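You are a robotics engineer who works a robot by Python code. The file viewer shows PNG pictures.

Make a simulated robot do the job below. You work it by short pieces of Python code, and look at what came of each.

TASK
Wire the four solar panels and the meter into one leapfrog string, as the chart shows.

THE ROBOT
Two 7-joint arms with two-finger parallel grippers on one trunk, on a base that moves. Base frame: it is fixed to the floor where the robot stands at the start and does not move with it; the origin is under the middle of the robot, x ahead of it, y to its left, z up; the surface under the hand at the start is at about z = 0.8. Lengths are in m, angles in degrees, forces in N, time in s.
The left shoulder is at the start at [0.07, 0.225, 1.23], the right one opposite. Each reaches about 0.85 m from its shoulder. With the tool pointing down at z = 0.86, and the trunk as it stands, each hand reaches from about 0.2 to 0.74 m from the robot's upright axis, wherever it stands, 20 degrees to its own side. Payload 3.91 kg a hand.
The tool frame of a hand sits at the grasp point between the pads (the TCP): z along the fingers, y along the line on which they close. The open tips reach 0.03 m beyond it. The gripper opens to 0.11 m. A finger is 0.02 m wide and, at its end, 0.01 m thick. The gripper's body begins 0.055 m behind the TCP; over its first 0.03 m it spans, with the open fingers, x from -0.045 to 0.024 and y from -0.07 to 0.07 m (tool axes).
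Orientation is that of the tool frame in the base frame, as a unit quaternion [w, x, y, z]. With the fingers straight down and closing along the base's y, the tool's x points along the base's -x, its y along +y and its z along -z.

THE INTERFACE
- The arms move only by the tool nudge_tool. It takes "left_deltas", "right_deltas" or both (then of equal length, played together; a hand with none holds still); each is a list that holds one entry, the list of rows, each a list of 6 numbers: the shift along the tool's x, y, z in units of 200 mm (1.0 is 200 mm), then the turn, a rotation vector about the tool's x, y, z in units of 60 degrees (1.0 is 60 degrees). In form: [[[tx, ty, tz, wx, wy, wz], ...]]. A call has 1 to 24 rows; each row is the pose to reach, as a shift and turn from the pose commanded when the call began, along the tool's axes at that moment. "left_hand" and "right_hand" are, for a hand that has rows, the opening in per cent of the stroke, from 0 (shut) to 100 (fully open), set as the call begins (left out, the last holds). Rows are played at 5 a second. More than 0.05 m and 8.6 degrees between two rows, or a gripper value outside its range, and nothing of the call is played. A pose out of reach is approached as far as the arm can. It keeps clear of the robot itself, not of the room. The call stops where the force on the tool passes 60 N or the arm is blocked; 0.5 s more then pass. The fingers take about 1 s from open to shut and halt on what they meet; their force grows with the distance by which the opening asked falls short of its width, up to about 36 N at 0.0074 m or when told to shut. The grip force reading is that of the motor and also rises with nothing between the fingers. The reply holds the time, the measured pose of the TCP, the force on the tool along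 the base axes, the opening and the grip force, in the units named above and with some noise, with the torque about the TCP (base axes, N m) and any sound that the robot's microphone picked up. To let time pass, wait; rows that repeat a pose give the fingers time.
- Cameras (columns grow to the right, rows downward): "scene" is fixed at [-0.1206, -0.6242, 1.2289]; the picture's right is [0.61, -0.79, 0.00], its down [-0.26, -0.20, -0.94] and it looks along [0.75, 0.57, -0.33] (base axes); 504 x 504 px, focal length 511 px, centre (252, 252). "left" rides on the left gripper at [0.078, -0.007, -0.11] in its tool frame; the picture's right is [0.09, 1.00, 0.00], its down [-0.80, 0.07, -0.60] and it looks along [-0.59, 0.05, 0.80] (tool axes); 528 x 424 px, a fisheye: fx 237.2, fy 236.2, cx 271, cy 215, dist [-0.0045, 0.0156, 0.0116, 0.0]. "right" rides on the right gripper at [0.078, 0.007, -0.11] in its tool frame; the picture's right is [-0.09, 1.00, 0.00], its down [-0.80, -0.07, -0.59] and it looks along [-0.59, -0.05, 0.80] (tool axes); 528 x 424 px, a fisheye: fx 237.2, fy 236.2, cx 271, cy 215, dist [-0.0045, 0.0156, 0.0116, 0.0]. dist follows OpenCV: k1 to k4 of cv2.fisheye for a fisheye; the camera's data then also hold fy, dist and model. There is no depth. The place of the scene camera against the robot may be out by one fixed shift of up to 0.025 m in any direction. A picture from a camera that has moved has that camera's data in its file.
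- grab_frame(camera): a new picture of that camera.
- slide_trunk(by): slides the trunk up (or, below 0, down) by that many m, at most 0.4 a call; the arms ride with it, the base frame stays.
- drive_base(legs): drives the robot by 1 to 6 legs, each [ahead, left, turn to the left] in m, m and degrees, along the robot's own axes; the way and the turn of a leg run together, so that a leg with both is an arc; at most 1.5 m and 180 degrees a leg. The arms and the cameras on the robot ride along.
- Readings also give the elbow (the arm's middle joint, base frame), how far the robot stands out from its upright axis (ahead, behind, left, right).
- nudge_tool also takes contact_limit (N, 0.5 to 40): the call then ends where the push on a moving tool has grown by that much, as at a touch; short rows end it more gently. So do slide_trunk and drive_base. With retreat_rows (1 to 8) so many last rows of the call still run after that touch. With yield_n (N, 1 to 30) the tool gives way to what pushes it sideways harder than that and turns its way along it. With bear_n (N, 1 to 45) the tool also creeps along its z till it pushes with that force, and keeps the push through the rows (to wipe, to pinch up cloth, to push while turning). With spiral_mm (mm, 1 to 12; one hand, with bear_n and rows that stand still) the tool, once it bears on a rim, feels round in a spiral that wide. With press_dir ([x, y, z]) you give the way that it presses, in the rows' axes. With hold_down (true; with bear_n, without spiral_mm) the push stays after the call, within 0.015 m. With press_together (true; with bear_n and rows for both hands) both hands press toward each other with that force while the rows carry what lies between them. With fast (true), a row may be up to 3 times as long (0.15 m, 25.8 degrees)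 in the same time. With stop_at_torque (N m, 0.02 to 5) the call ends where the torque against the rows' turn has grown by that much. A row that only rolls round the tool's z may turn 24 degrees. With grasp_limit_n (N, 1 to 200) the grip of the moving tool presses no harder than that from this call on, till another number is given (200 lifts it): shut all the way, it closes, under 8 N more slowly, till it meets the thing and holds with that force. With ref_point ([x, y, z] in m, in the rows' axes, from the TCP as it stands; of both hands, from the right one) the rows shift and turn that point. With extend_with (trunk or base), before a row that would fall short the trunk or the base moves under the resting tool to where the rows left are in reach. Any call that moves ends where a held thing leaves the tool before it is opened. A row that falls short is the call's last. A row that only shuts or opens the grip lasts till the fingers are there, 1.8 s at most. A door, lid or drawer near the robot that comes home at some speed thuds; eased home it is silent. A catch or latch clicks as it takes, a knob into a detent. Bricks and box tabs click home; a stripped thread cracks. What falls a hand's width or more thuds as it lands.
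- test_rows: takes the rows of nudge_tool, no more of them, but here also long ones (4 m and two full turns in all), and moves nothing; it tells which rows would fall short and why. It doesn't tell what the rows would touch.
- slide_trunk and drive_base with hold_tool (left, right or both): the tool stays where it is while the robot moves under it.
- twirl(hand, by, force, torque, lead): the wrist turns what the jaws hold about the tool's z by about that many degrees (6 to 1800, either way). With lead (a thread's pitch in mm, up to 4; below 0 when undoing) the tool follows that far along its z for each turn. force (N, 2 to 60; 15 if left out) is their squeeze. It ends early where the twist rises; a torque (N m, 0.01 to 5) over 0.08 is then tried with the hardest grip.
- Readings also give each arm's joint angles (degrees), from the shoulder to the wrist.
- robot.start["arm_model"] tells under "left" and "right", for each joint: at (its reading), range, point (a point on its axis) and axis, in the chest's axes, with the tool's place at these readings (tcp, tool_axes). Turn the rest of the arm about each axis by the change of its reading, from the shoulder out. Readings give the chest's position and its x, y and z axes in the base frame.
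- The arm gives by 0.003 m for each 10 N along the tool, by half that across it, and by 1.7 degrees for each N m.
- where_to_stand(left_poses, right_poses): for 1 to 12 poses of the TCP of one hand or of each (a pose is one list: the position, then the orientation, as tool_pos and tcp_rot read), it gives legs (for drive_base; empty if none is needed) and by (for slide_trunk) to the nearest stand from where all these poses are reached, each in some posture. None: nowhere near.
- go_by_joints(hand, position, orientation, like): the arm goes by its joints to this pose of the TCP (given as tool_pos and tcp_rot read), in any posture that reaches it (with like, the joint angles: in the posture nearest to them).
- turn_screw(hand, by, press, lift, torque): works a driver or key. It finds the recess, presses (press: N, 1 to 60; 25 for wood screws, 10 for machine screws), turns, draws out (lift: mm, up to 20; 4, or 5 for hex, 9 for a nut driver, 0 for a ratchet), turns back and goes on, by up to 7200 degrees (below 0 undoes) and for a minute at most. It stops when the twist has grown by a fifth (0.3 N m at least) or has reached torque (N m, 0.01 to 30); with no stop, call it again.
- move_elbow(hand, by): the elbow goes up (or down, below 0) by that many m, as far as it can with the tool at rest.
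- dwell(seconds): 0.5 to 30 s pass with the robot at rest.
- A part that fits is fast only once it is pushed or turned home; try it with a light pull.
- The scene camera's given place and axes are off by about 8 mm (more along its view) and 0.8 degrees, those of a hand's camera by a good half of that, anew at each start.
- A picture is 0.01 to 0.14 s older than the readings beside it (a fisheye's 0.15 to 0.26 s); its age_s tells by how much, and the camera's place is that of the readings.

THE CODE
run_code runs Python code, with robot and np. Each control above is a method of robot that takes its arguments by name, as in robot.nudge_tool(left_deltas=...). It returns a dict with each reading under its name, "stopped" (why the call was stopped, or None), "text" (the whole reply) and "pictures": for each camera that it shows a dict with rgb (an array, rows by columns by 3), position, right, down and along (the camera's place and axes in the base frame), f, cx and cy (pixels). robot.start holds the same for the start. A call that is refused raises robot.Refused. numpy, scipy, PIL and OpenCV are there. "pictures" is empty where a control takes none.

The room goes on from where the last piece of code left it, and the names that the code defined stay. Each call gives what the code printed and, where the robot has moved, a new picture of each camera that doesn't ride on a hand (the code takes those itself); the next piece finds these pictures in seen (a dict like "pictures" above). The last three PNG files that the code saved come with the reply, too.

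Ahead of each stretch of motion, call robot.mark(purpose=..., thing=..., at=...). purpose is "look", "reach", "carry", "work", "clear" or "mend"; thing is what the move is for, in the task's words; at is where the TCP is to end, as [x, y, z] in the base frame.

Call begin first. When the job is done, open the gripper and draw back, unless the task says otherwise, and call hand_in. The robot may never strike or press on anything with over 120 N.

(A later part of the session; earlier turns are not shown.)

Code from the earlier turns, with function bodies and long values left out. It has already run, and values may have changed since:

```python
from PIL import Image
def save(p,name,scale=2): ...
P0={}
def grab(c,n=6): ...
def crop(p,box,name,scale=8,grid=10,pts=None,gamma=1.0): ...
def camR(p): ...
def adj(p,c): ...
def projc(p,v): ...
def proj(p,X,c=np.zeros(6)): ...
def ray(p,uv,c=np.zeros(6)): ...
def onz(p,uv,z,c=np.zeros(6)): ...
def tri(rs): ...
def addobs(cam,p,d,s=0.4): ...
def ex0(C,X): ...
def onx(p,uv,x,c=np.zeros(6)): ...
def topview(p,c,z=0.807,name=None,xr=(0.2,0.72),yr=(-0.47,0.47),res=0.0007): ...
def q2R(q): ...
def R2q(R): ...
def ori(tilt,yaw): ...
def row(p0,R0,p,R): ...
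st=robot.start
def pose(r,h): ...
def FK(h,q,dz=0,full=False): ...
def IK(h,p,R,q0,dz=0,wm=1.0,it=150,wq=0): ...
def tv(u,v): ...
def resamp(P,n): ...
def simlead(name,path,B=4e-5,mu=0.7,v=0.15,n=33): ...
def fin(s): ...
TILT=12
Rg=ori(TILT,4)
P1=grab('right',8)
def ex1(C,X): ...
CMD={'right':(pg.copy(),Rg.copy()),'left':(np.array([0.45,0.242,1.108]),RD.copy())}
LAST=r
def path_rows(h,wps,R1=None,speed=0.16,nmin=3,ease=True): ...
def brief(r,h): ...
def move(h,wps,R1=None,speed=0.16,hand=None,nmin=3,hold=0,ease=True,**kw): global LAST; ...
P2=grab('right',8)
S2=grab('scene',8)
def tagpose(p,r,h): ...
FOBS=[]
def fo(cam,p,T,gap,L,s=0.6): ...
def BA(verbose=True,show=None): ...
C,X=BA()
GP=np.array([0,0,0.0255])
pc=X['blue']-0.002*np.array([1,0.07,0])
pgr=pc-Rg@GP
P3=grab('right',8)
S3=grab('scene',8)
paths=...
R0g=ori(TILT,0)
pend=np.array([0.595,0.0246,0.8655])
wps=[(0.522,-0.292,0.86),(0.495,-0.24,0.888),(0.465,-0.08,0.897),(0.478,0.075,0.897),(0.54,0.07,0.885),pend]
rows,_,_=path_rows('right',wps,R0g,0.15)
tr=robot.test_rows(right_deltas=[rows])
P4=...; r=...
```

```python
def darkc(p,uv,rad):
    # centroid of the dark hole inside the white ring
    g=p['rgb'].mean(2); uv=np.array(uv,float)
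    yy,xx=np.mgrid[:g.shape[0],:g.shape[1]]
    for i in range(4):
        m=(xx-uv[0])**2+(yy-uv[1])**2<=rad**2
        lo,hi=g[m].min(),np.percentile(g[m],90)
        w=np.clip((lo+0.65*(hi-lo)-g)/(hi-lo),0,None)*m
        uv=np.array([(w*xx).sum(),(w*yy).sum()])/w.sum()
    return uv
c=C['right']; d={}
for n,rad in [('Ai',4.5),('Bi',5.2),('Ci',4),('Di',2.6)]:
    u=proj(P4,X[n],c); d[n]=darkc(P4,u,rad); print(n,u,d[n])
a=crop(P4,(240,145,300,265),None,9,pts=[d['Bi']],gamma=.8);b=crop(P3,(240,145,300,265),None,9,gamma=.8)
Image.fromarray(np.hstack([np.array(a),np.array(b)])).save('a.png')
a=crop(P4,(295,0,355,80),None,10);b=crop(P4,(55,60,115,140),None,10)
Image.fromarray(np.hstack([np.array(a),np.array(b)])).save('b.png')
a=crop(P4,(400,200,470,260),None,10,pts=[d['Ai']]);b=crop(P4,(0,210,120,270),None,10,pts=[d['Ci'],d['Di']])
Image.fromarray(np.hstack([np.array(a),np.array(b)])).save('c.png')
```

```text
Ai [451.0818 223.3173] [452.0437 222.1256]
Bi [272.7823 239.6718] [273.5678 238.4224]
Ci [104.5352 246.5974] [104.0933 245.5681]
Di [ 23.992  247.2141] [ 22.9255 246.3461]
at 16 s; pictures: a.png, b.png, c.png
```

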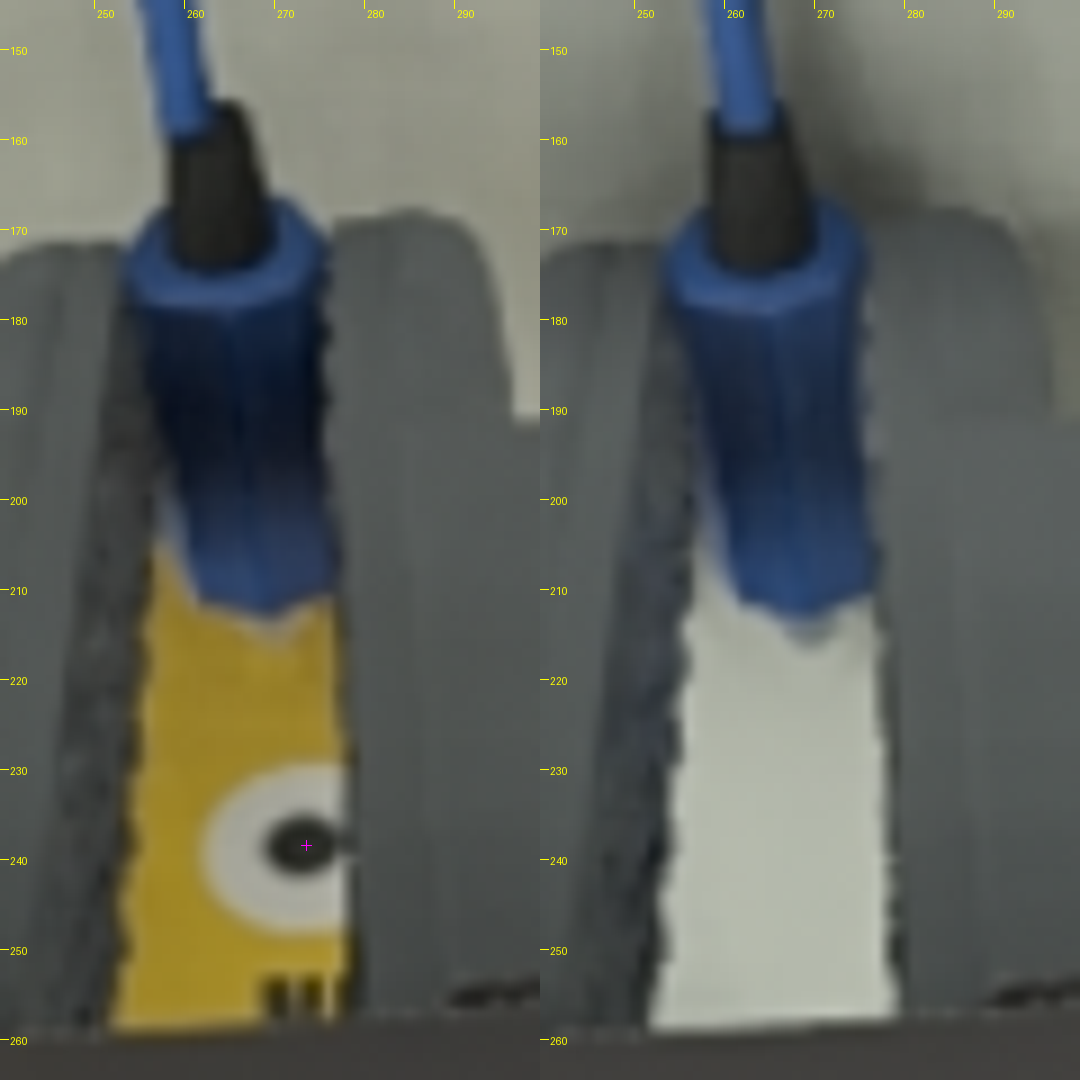

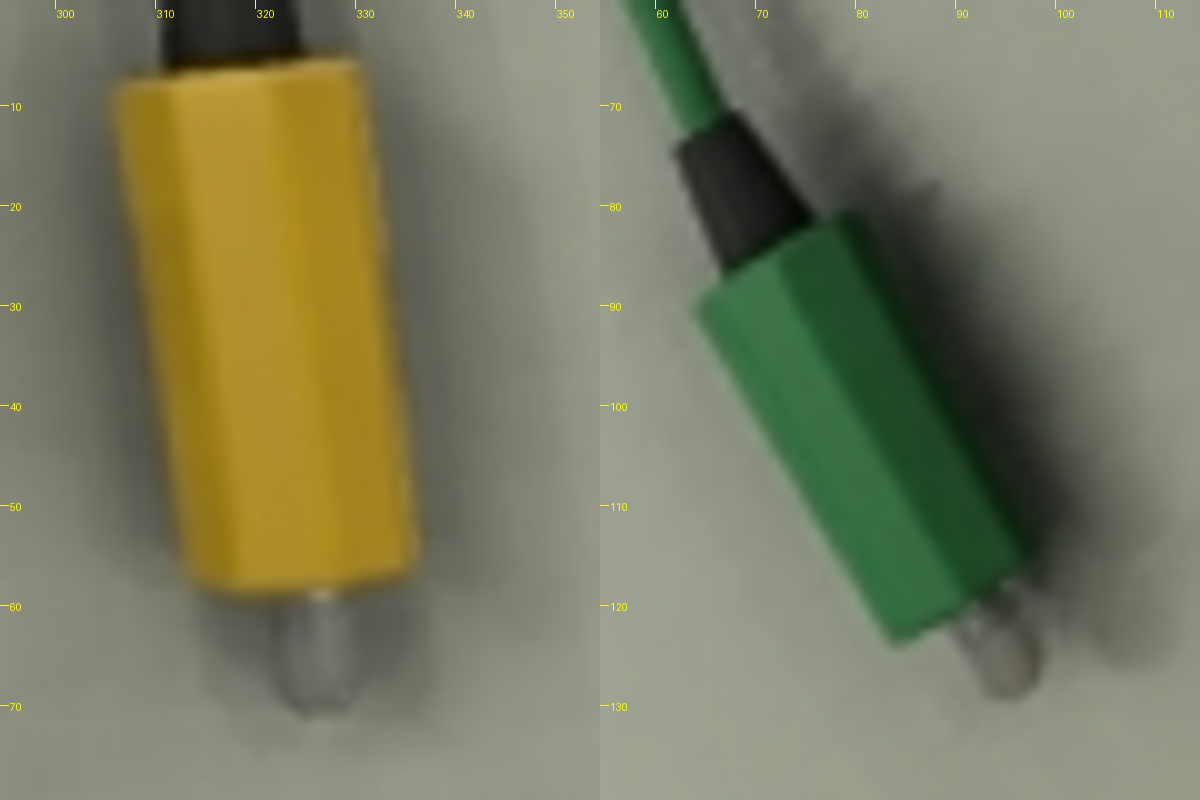

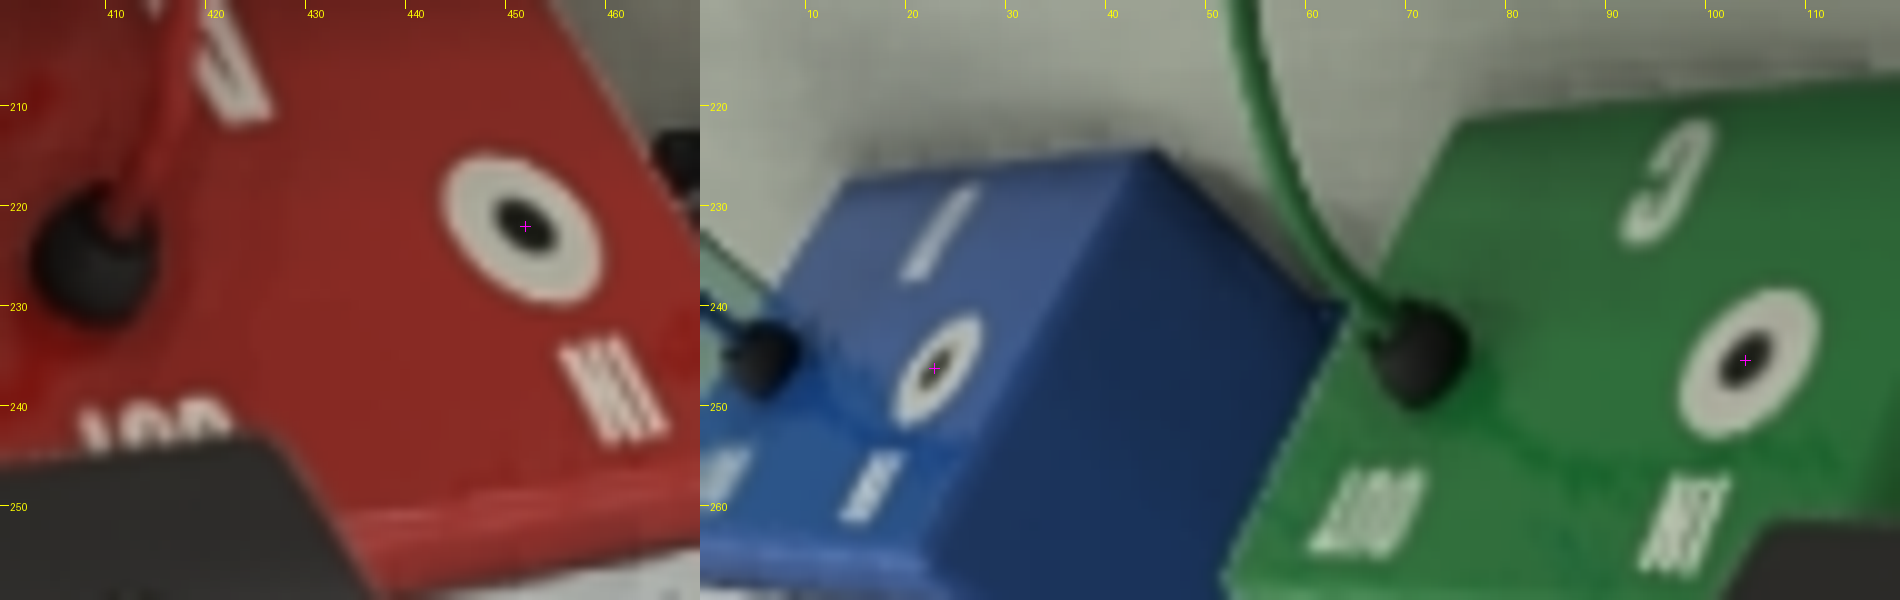

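```python
d['Bi']=np.array([273.05,238.5]); addobs('right',P4,d,0.25)
addobs('right',P4,dict(yellow=(321.3,32.3),green=(80.5,102.3)),0.8)
MP={'right':np.array([.078,.007,-.11]),'left':np.array([.078,-.007,-.11])}
MR={h:pose(st,h)[1].T@camR(P0[h]) for h in MP}
def toolof(p,h):
    R=camR(p)@MR[h].T; return p['position']-R@MP[h],R
for i,o in enumerate(FOBS):
    T=toolof(o[1],o[0]) if o[0]!='scene' else toolof(P2,'right')
    FOBS[i]=(o[0],o[1],T)+o[3:]
C,X=BA()
for p in (P1,P2,P3,P4): print(toolof(p,'right')[0],p.get('dv'))
# plug in hand
T3=toolof(P3,'right'); c=C['right']
for nm,uv,dz in [('rear',(264.3,172.2),0),('reartop',(264.6,179.3),.0072),('fronttop',(268.8,213.3),.0072),('pin',(269.6,214.0),0),('boot',(262.5,157.5),0)]:
    W=onz(P3,uv,X['blue'][2]+dz,c); print(nm,W,T3[1].T@(W-T3[0]))
for nm,uv in [('yrear',(318.2,7.3)),('yfront',(324.6,57)),('ytip',(326.3,71.3))]: print(nm,onz(P4,uv,X['blue'][2],c+P4['dv']))
for nm,uv in [('grear',(72.3,85.3)),('gfront',(90.7,119.5)),('gtip',(96.8,129))]: print(nm,onz(P4,uv,X['blue'][2],c+P4['dv']))
```

```text
cost 19.835412986294443 197 F [-0.0002  0.0012  0.    ] [0.0002 0.0003 0.0009]
scene [-0.0006  0.009   0.0116 -0.0027  0.0021  0.0034] [0.0029 0.0036 0.0024 0.0037 0.0029 0.0026]
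left [0.0035 0.0017 0.0027 0.0055 0.0016 0.0035] [0.0005 0.0008 0.0012 0.0031 0.0022 0.0018]
right [ 0.0027 -0.0004  0.0086 -0.0002 -0.0028  0.0026] [0.0003 0.0007 0.0011 0.0023 0.0015 0.0015]
Ai [0.6543 0.1958 0.8397] [0.001  0.0008 0.0012] [[0.0, -0.1], [-0.0, -0.0], [0.1, 0.1], [-0.0, -0.0]]
Ao [0.6517 0.1438 0.8399] [0.0012 0.0008 0.0014] [[0.1, 0.1], [0.0, -0.1], [0.0, 0.1], [0.2, 0.0]]
Bi [0.6539 0.0254 0.8398] [0.0009 0.0005 0.0012] [[0.1, 0.1], [0.0, 0.3], [0.1, -0.0], [-0.0, -0.0]]
Bo [ 0.6517 -0.0266  0.8399] [0.0016 0.0011 0.0015] [[-0.1, 0.0], [-0.0, 0.0], [-0.1, 0.1]]
Ci [ 0.6541 -0.1445  0.8397] [0.0009 0.0006 0.0012] [[0.1, -0.1], [0.1, -0.2], [0.1, 0.2], [-0.0, -0.0]]
Co [ 0.6514 -0.1969  0.8399] [0.0011 0.0007 0.0013] [[-0.2, 0.0], [-0.0, 0.2], [-0.1, 0.1], [-0.2, -0.2]]
Di [ 0.6541 -0.3147  0.8399] [0.001  0.0006 0.0012] [[0.1, -0.3], [-0.0, -0.4], [0.1, 0.3], [-0.1, -0.2], [0.1, -0.0]]
Do [ 0.6513 -0.367   0.8401] [0.0013 0.0007 0.0013] [[-0.2, 0.1], [0.1, 0.2], [-0.1, 0.2], [-0.3, -0.1]]
Mi [0.6542 0.3659 0.8398] [0.0015 0.0011 0.0013] [[0.1, -0.0], [-0.0, -0.1], [0.1, 0.0]]
black [0.5089 0.355  0.8073] [0.0012 0.001  0.0013] [[-0.0, 0.0], [-0.0, -0.0], [-0.0, 0.1]]
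blue [ 0.5347 -0.2964  0.8072] [0.0009 0.0005 0.0012] [[-0.3, 0.2], [0.0, 0.1], [-0.5, -0.2], [-0.4, 0.3], [0.6, 0.4]]
green [ 0.5263 -0.1017  0.8073] [0.0008 0.0005 0.0012] [[-0.4, 0.1], [-0.1, -0.1], [-0.1, -0.2], [-0.2, 0.2], [-0.0, 0.7]]
red [0.4681 0.1838 0.8072] [0.001  0.0007 0.0012] [[-0.0, -0.1], [-0.0, 0.1], [0.0, -0.2]]
yellow [0.5132 0.0643 0.8074] [0.0008 0.0005 0.0012] [[0.0, 0.0], [-0.2, 0.0], [-0.0, -0.6], [0.2, 0.5]]
[[-0.2, -0.0], [0.1, -0.2], [0.2, 0.4], [0.1, -0.9], [0.1, -0.3], [0.2, 0.0], [-0.1, 0.2], [0.0, 0.4], [0.1, 0.0], [0.1, 0.2], [0.6, -0.1], [0.4, 0.2], [0.4, -0.2]]
[ 0.5094 -0.3009  0.9276] [-0.0006 -0.     -0.      0.0001 -0.0009  0.0005]
[ 0.5178 -0.3013  0.8572] [ 0.0004  0.0003  0.     -0.0004  0.0006  0.0001]
[ 0.5256 -0.2957  0.8315] None
[0.5928 0.0255 0.865 ] [ 0.0001  0.0003  0.0005 -0.0003  0.0004 -0.0003]
rear [ 0.5184 -0.2961  0.8072] [0.0121 0.0001 0.0222]
reartop [ 0.5179 -0.296   0.8144] [0.0111 0.0003 0.0151]
fronttop [ 0.5466 -0.2943  0.8144] [-0.0171 -0.0001  0.0211]
pin [ 0.5554 -0.2939  0.8072] [-0.0242 -0.0003  0.03  ]
boot [ 0.5078 -0.2968  0.8072] [0.0225 0.0002 0.02  ]
yrear [0.4984 0.0628 0.8072]
yfront [0.5279 0.0661 0.8072]
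ytip [0.537  0.0673 0.8072]
grear [ 0.5118 -0.1015  0.8072]
gfront [ 0.5413 -0.0998  0.8072]
gtip [ 0.5502 -0.0986  0.8072]
at 16 s; pictures: none, as the robot has not moved
```

```python
tgt=CMD['right'][0]+[0.026,-0.0002,-0.0002]
robot.mark(purpose='carry',thing='blue plug of panel D to IN of panel B',at=tgt.tolist())
r=move('right',[tgt],speed=0.04)
P5=grab('right',8); S5=grab('scene',8); print(toolof(P5,'right')[0])
u=proj(P5,X['Bi'],C['right']); print(u)
crop(P5,(240,185,300,245),'a.png',14,pts=[u],gamma=.8); crop(S5,(195,235,255,295),'b.png',14)
```

```text
t 17.1 stop None pos [0.6215, 0.0247, 0.8654] F [-0.9, -0.4, -0.6] T [0.0, 0.02, 0.0] gap 0.0121 gf 36.1
   | right joints allow a turn about the tool's z of: [140.0, -340.0]
   cmd [0.621  0.0244 0.8653] err [0.0005 0.0003 0.0001] [ 0.09 -0.17  0.24]
[0.6195 0.0257 0.8658]
[269.9088 216.2522]
at 17 s; pictures: scene, a.png, b.png
```

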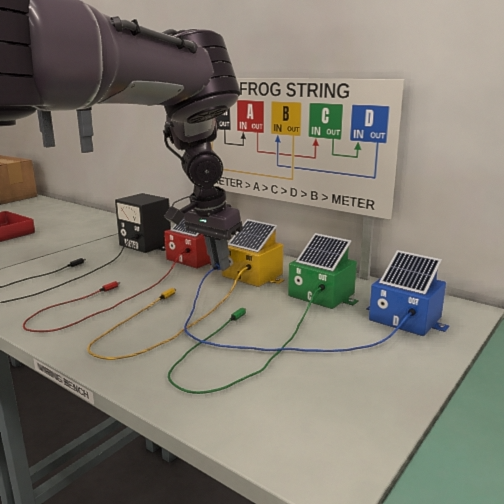

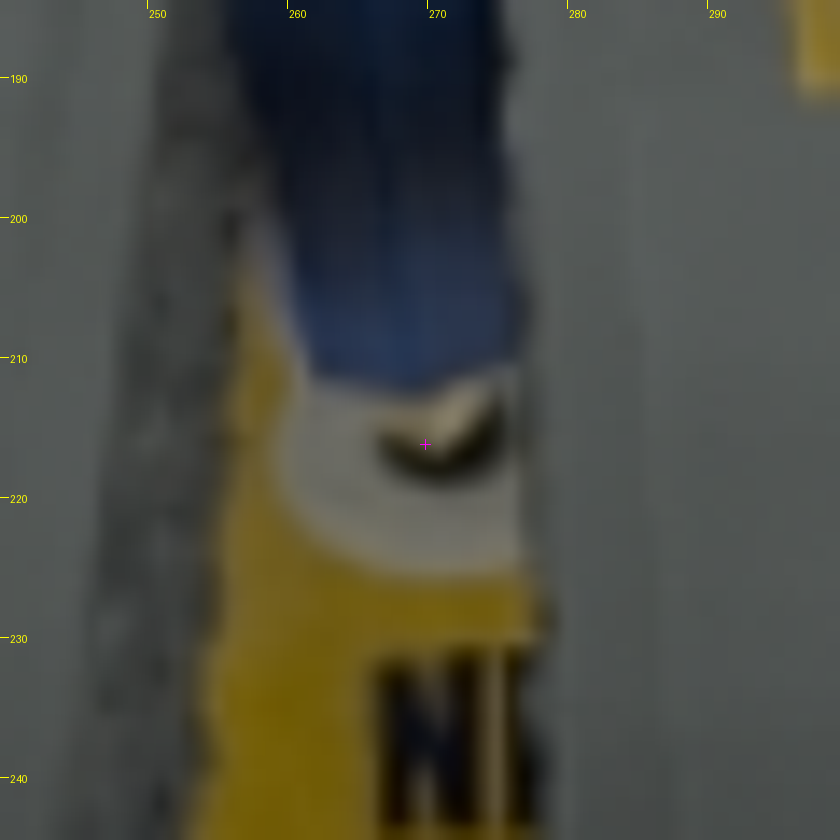

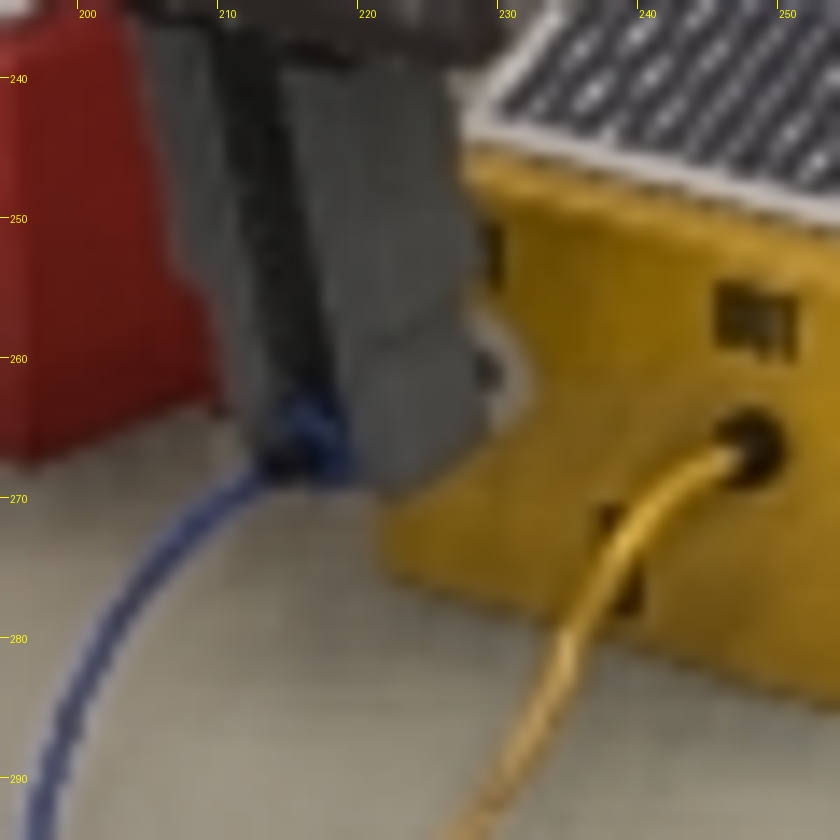

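```python
def offs(p,h,uv,xface,pin_t):
    T=toolof(p,h); H=onx(p,uv,xface,C[h]); W=T[0]+T[1]@pin_t
    print('hole',H,'pin',W,'d',H-W); return H-W
pin_t=np.array([-0.0242,-0.0003,0.0300])
offs(P5,'right',(270.9,215.1),0.654,pin_t)
offs(P4,'right',(273.05,238.5),0.654,pin_t)
T=toolof(P5,'right'); W=T[0]+T[1]@pin_t
th=np.linspace(0,2*np.pi,24)
H=onx(P5,(270.9,215.1),0.654,C['right'])
pts=np.vstack([proj(P5,H+np.c_[0*th,np.cos(th),np.sin(th)]*rr,C['right']) for rr in (0.0033,0.009)])
crop(P5,(250,195,290,235),'a.png',22,pts=pts,gamma=.7)
```

```text
hole [0.654  0.0262 0.8387] pin [0.6495 0.0256 0.8416] d [ 0.0045  0.0006 -0.0029]
hole [0.654  0.0253 0.8394] pin [0.6227 0.0253 0.8408] d [ 0.0313  0.     -0.0013]
at 17 s; pictures: a.png
```

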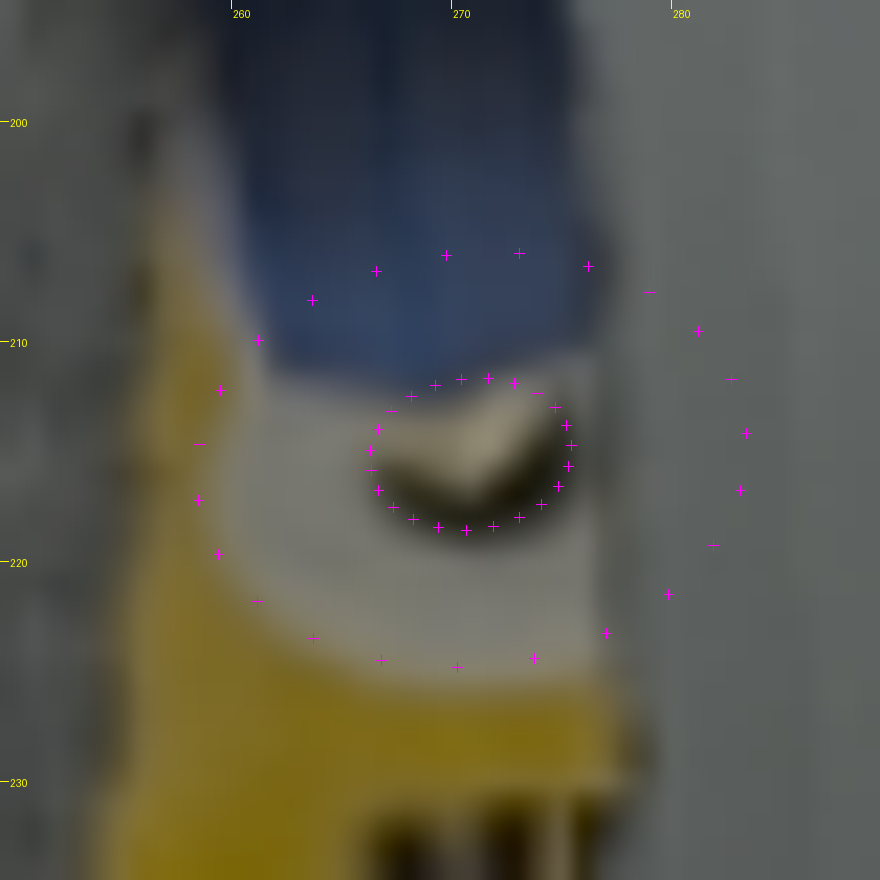

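```python
def push(h,dist,corr=(0,0,0),step=0.0008,limit=10,**kw):
    global LAST
    p0,R0=CMD[h]; n=int(min(24,np.ceil(abs(dist)/step))); corr=np.array(corr,float)
    ps=[p0+corr*min(1,(i+1)/2)+np.array([dist*(i+1)/n,0,0]) for i in range(n)]
    r=robot.nudge_tool(**{h+'_deltas':[[row(p0,R0,p,R0) for p in ps]]},contact_limit=limit,**kw); LAST=r
    brief(r,h); print('  aim',ps[-1])
    CMD[h]=(ps[-1],R0) if r['stopped'] is None else (np.array(r[h+'_tool_pos']),R0)
    return r
robot.mark(purpose='work',thing='blue plug into IN of panel B',at=[0.634,0.0248,0.8641])
r=push('right',0.0155,(0,0.0004,-0.0012),limit=14)
P6=grab('right',8); print(toolof(P6,'right')[0])
crop(P6,(235,150,305,245),'a.png',10,gamma=.7)
```

```text
t 21.2 stop None pos [0.6323, 0.0263, 0.8664] F [-10.0, -0.1, 4.9] T [0.03, 0.15, 0.0] gap 0.0121 gf 35.8
   | right joints allow a turn about the tool's z of: [140.0, -340.0]
   | heard: snap
  aim [0.6365 0.0248 0.8641]
[0.6323 0.0273 0.8649]
at 21 s; pictures: scene, a.png
```

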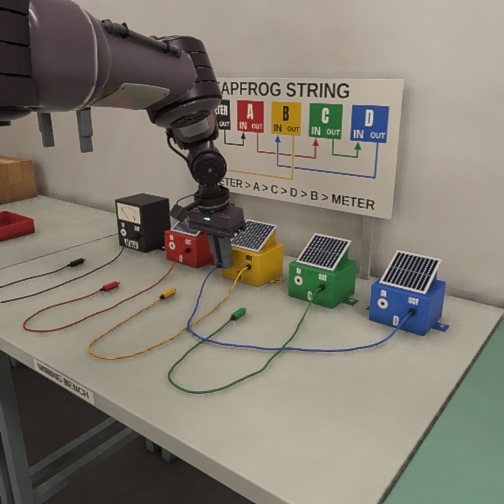

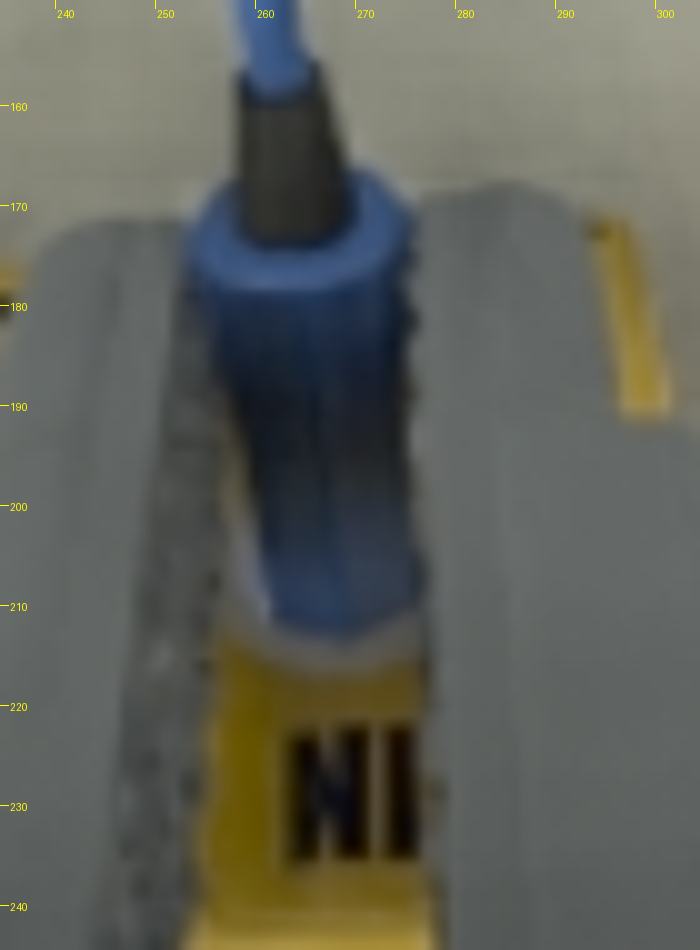

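```python
tgt=CMD['right'][0]+[-0.0052,0.0002,0.0013]
robot.mark(purpose='work',thing='light pull on the blue plug',at=tgt.tolist())
r=move('right',[tgt],speed=0.02,hold=3)
P7=grab('right',8); print(toolof(P7,'right')[0])
a=crop(P7,(245,190,295,245),None,12,gamma=.7);b=crop(P6,(245,190,295,245),None,12,gamma=.7)
Image.fromarray(np.hstack([np.array(a),np.array(b)])).save('a.png')
```

```text
t 22.5 stop None pos [0.6321, 0.0263, 0.8662] F [0.5, 1.6, -2.1] T [0.05, 0.07, 0.04] gap 0.0121 gf 35.8
   | left_mean force: [-0.1, -0.14, -0.01]
   | right_mean force: [0.59, 1.57, -1.75]
   | right joints allow a turn about the tool's z of: [140.0, -340.0]
   cmd [0.6313 0.025  0.8654] err [0.0008 0.0013 0.0008] [-0.01  0.07  0.11]
[0.6314 0.0257 0.8654]
at 23 s; pictures: scene, a.png
```

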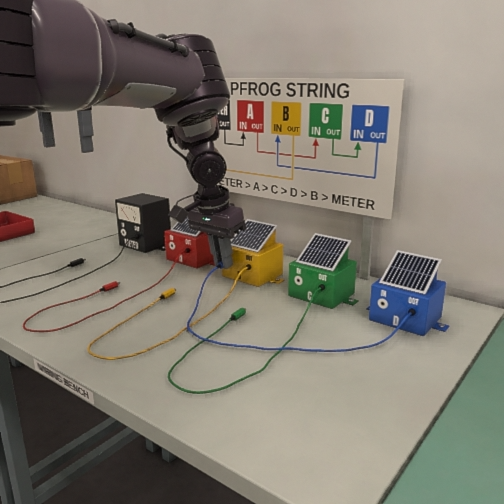

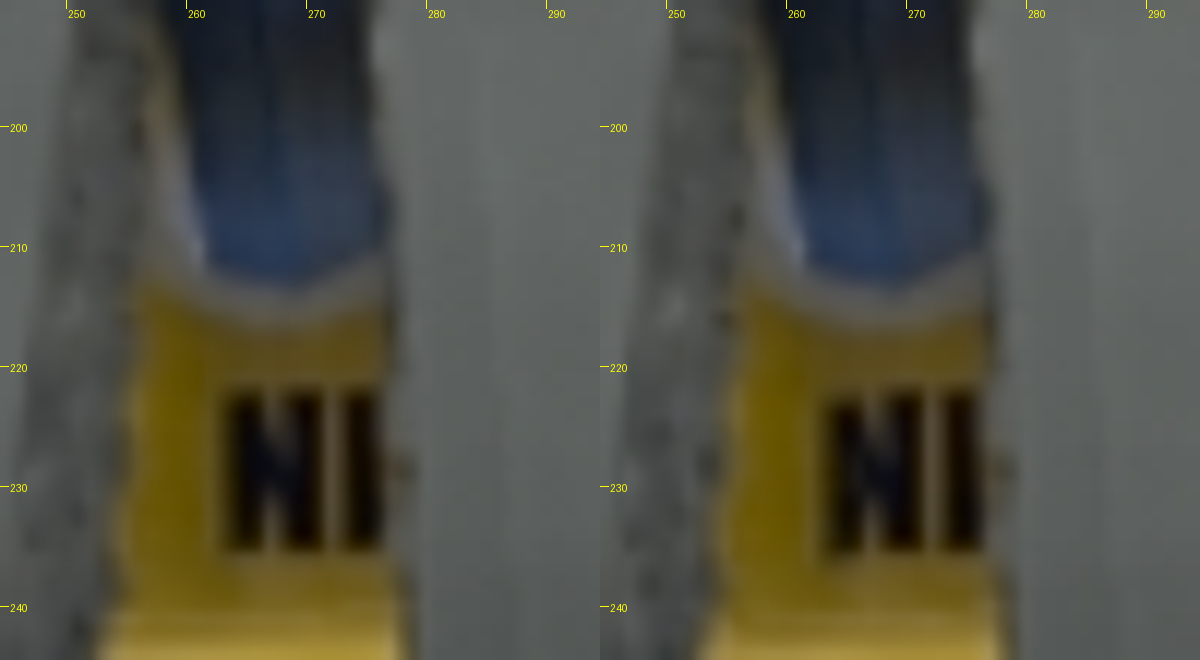

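```python
tgt=CMD['right'][0]+[-0.0013,0.0003,-0.0002]
r=move('right',[tgt],speed=0.02,nmin=1,hold=3)
P8=grab('right',8); print(toolof(P8,'right')[0])
a=crop(P8,(245,190,295,245),None,12,gamma=.7);b=crop(P6,(245,190,295,245),None,12,gamma=.7)
Image.fromarray(np.hstack([np.array(a),np.array(b)])).save('a.png')
```

```text
t 23.4 stop None pos [0.6319, 0.0262, 0.8661] F [2.6, 2.8, -1.9] T [0.08, 0.0, 0.06] gap 0.0121 gf 35.8
   | left_mean force: [-0.13, -0.11, -0.14]
   | right_mean force: [2.55, 2.54, -1.23]
   | right joints allow a turn about the tool's z of: [140.0, -340.0]
   cmd [0.63   0.0253 0.8652] err [0.0019 0.0009 0.0009] [ 0.23 -0.06  0.02]
[0.6313 0.0252 0.8648]
at 23 s; pictures: scene, a.png
```

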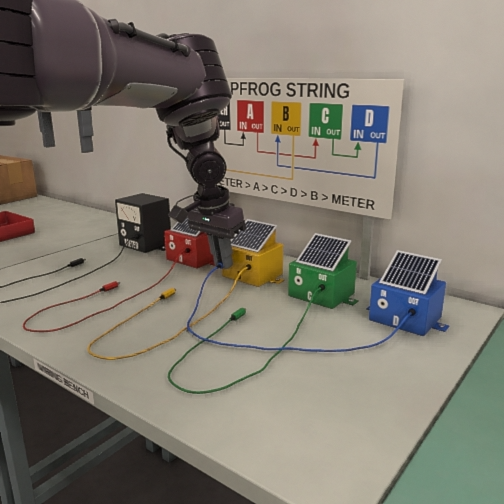

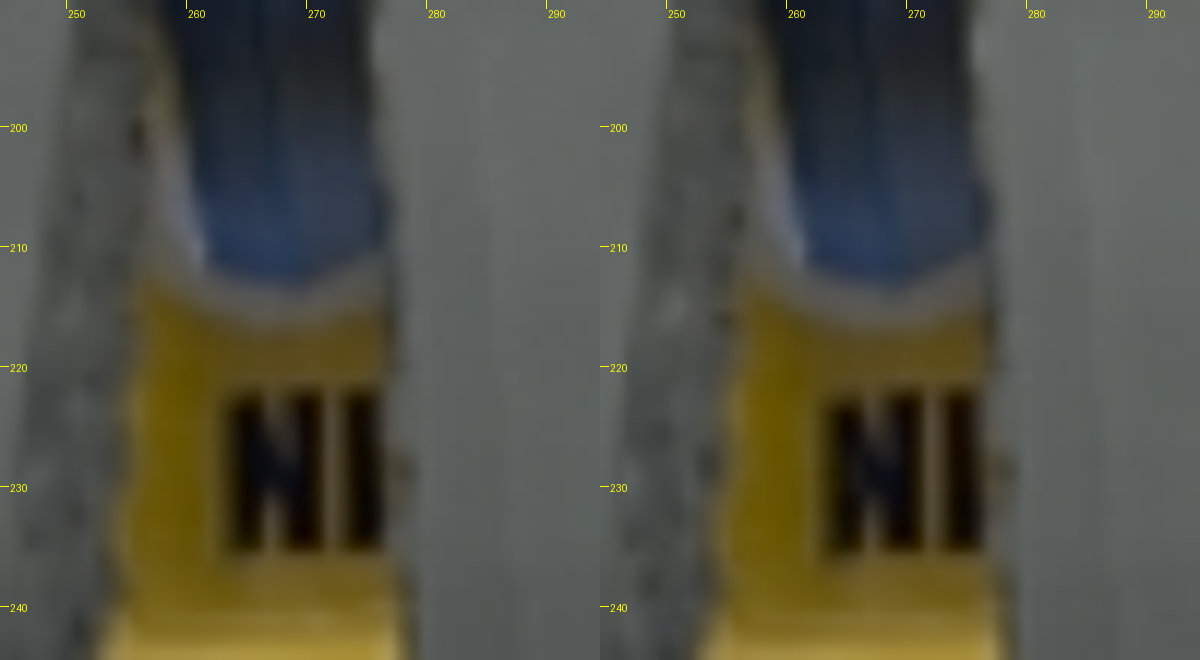

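```python
def grip(h,v):
    global LAST
    r=robot.nudge_tool(**{h+'_deltas':[[[0]*6]],h+'_hand':v}); LAST=r; brief(r,h); return r
def graspose(pc,yaw,z=0.833):
    R=ori(TILT,yaw); d=np.array([np.cos(np.radians(yaw)),np.sin(np.radians(yaw)),0])
    p=np.array([pc[0],pc[1],z])-0.0068*d
    return p,R
robot.mark(purpose='clear',thing='blue plug, seated in IN of panel B',at=[0.622,0.025,0.895])
r=grip('right',30)
pgr,Rg=graspose((0.5265,-0.1012),4.3)
pre=pgr-Rg[:,2]*0.022
robot.mark(purpose='reach',thing='green plug of panel C',at=pgr.tolist())
r=move('right',[(0.621,0.024,0.892),(0.57,-0.04,0.905),pgr-Rg[:,2]*0.048+[0.002,0.004,0],pre],Rg,speed=0.12)
P9=grab('right',8); S9=grab('scene',8)
crop(P9,(220,125,320,225),'a.png',9,gamma=.8,pts=[proj(P9,X['green'],C['right'])]); save(P9,'b.png',2); crop(S9,(190,235,270,295),'c.png',12)
```

```text
t 24.9 stop None pos [0.6307, 0.026, 0.8655] F [-0.7, 0.0, 0.6] T [0.0, 0.01, -0.02] gap 0.0334 gf 0.0
   | left_mean force: [0.24, 0.07, -0.08]
   | right_mean force: [1.73, 0.98, -0.93]
   | right joints allow a turn about the tool's z of: [140.0, -340.0]
t 27.9 stop None pos [0.5138, -0.102, 0.8565] F [0.3, 0.5, -0.1] T [-0.02, 0.02, 0.03] gap 0.0334 gf 0.0
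   | right joints allow a turn about the tool's z of: [30.0, -340.0]
   cmd [ 0.5152 -0.1021  0.8545] err [-0.0014  0.0001  0.002 ] [-0.09  0.05 -0.16]
at 28 s; pictures: scene, a.png, b.png, c.png
```

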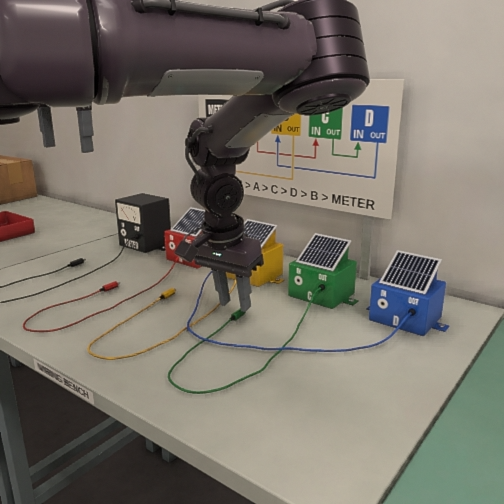

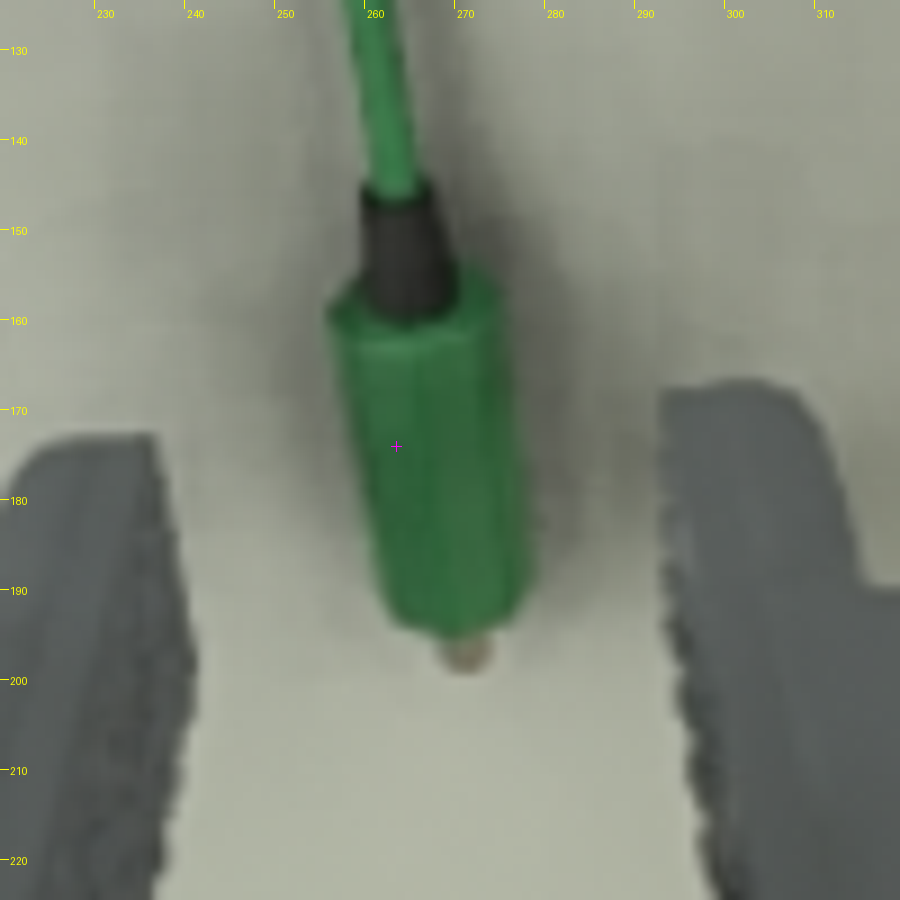

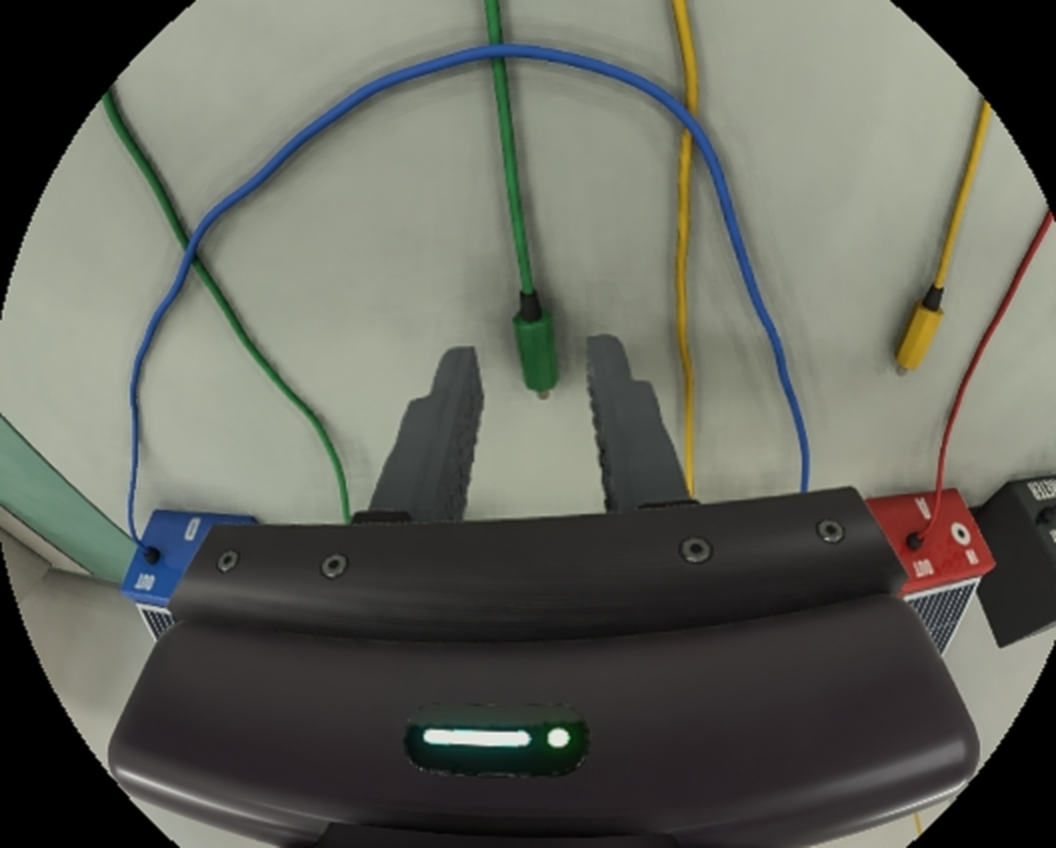

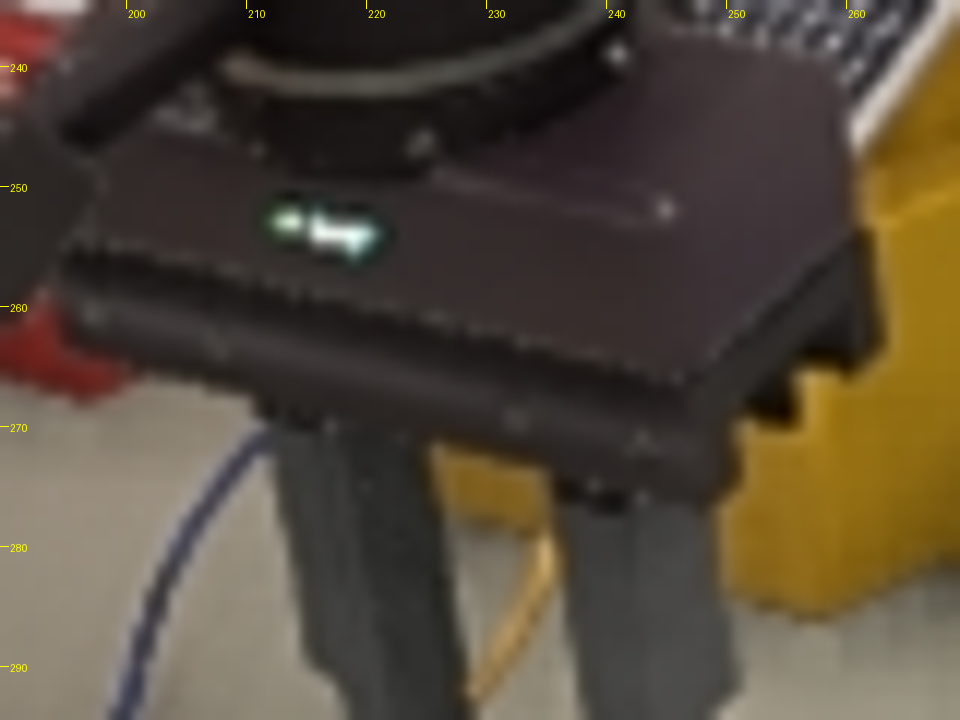

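```python
def cmdpic(p,h,T=None):
    T=T or CMD[h]; q=dict(p); R=T[1]@MR[h]
    q['position']=T[0]+T[1]@MP[h]; q['right'],q['down'],q['along']=R.T; return q
ZP=0.8078
def plugmeas(p,h,cen,boot,pin,T=None):
    q=cmdpic(p,h,T); W=[onz(q,u,ZP,C[h]) for u in (cen,boot,pin)]; d=W[2]-W[1]
    yaw=np.degrees(np.arctan2(d[1],d[0])); print('centre',W[0],'boot',W[1],'pin',W[2],'len',np.linalg.norm(d),'yaw',yaw); return W[0],yaw
plugmeas(P2,'right',(271.8,175.6),(269,147),(274.9,198),(np.array([0.519,-0.2999,0.8573]),ori(12,4)))
pc,yaw=plugmeas(P9,'right',(267.5,174.6),(263.5,145.3),(271.1,197.2))
pgr,Rg=graspose(pc,yaw); print(pgr)
r=move('right',[pgr],Rg,speed=0.03,contact_limit=4)
if r['stopped'] is None: r=grip('right',0)
P10=grab('right',8); print(toolof(P10,'right')[0])
a=crop(P10,(240,145,300,235),None,10,gamma=.8);b=crop(P3,(240,145,300,235),None,10,gamma=.8)
Image.fromarray(np.hstack([np.array(a),np.array(b)])).save('a.png')
```

```text
centre [ 0.5349 -0.2958  0.8078] boot [ 0.5101 -0.2972  0.8078] pin [ 0.558  -0.2937  0.8078] len 0.0480029514259347 yaw 4.20991614729095
centre [ 0.5278 -0.1009  0.8078] boot [ 0.5031 -0.1029  0.8078] pin [ 0.5504 -0.0986  0.8078] len 0.04751596369009606 yaw 5.152659315925407
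[ 0.521  -0.1015  0.833 ]
t 29.4 stop None pos [0.5207, -0.1014, 0.8332] F [-0.5, 0.1, 0.1] T [0.01, -0.03, 0.03] gap 0.0334 gf 0.0
   | right joints allow a turn about the tool's z of: [30.0, -340.0]
   cmd [ 0.521  -0.1015  0.833 ] err [-0.0003  0.0001  0.0002] [-0.11  0.28  0.14]
t 30.1 stop None pos [0.5209, -0.1015, 0.8334] F [-1.1, -0.5, 0.2] T [0.02, 0.01, -0.02] gap 0.0121 gf 35.5
   | left_mean force: [0.0, 0.08, -0.08]
   | right_mean force: [0.13, -0.17, 0.0]
   | right joints allow a turn about the tool's z of: [30.0, -340.0]
[ 0.5199 -0.1013  0.8338]
at 30 s; pictures: scene, a.png
```

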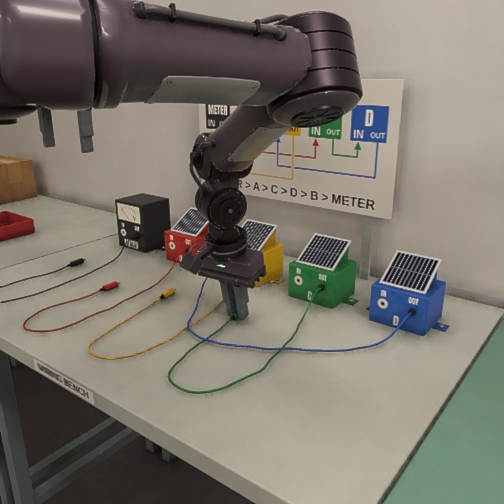

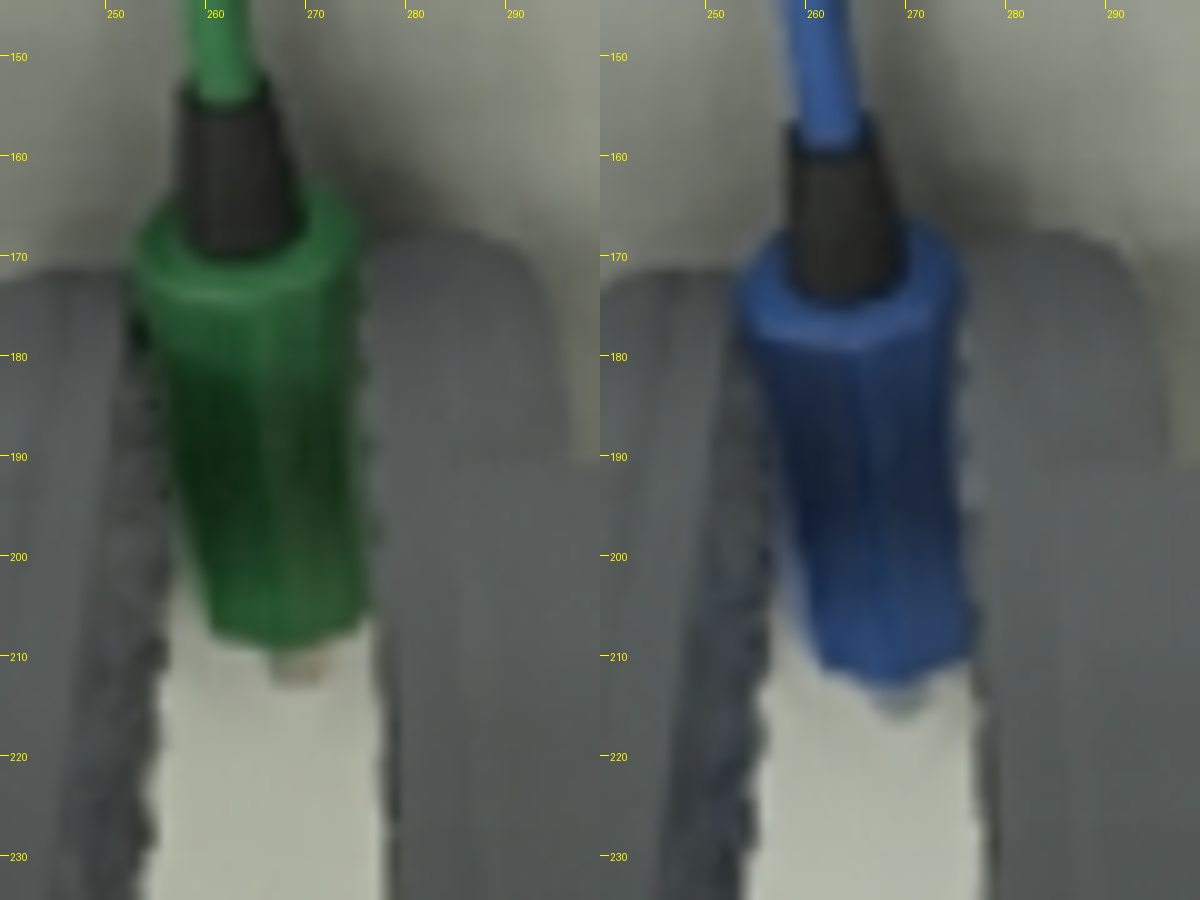

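```python
S10=grab('scene',10)
T=CMD['right']
def fpts(T,g): return [T[0]+T[1]@np.array([sx*.01,sy*(g/2+.0012+e),.03]) for sx in (1,-1) for sy in (1,-1) for e in (0,)]
a=crop(S9,(215,295,260,335),None,14,gamma=.8);b=crop(S10,(215,295,260,335),None,14,gamma=.8,pts=proj(S10,np.array(fpts(T,.0121)),C['scene']))
a2=crop(S2,(315,325,360,365),None,14,gamma=.8);b2=crop(S3,(315,325,360,365),None,14,gamma=.8,pts=proj(S10,np.array(fpts((np.array([0.5281,-0.2971,0.833]),ori(12,4)),.0121)),C['scene']))
Image.fromarray(np.vstack([np.hstack([np.array(a),np.array(b)]),np.hstack([np.array(a2),np.array(b2)])])).save('a.png')
# background shift between the hover picture and the grip picture: where is the camera really?
print(darkc(P9,proj(P9,X['Ai'],C['right']),3),proj(cmdpic(P9,'right',(np.array([0.5152,-0.1021,0.8545]),ori(12,4.3))),X['Ai'],C['right']))
save(P10,'b.png',2)
```

```text
[480.0515 266.3138] [481.49   265.5205]
at 30 s; pictures: a.png, b.png
```

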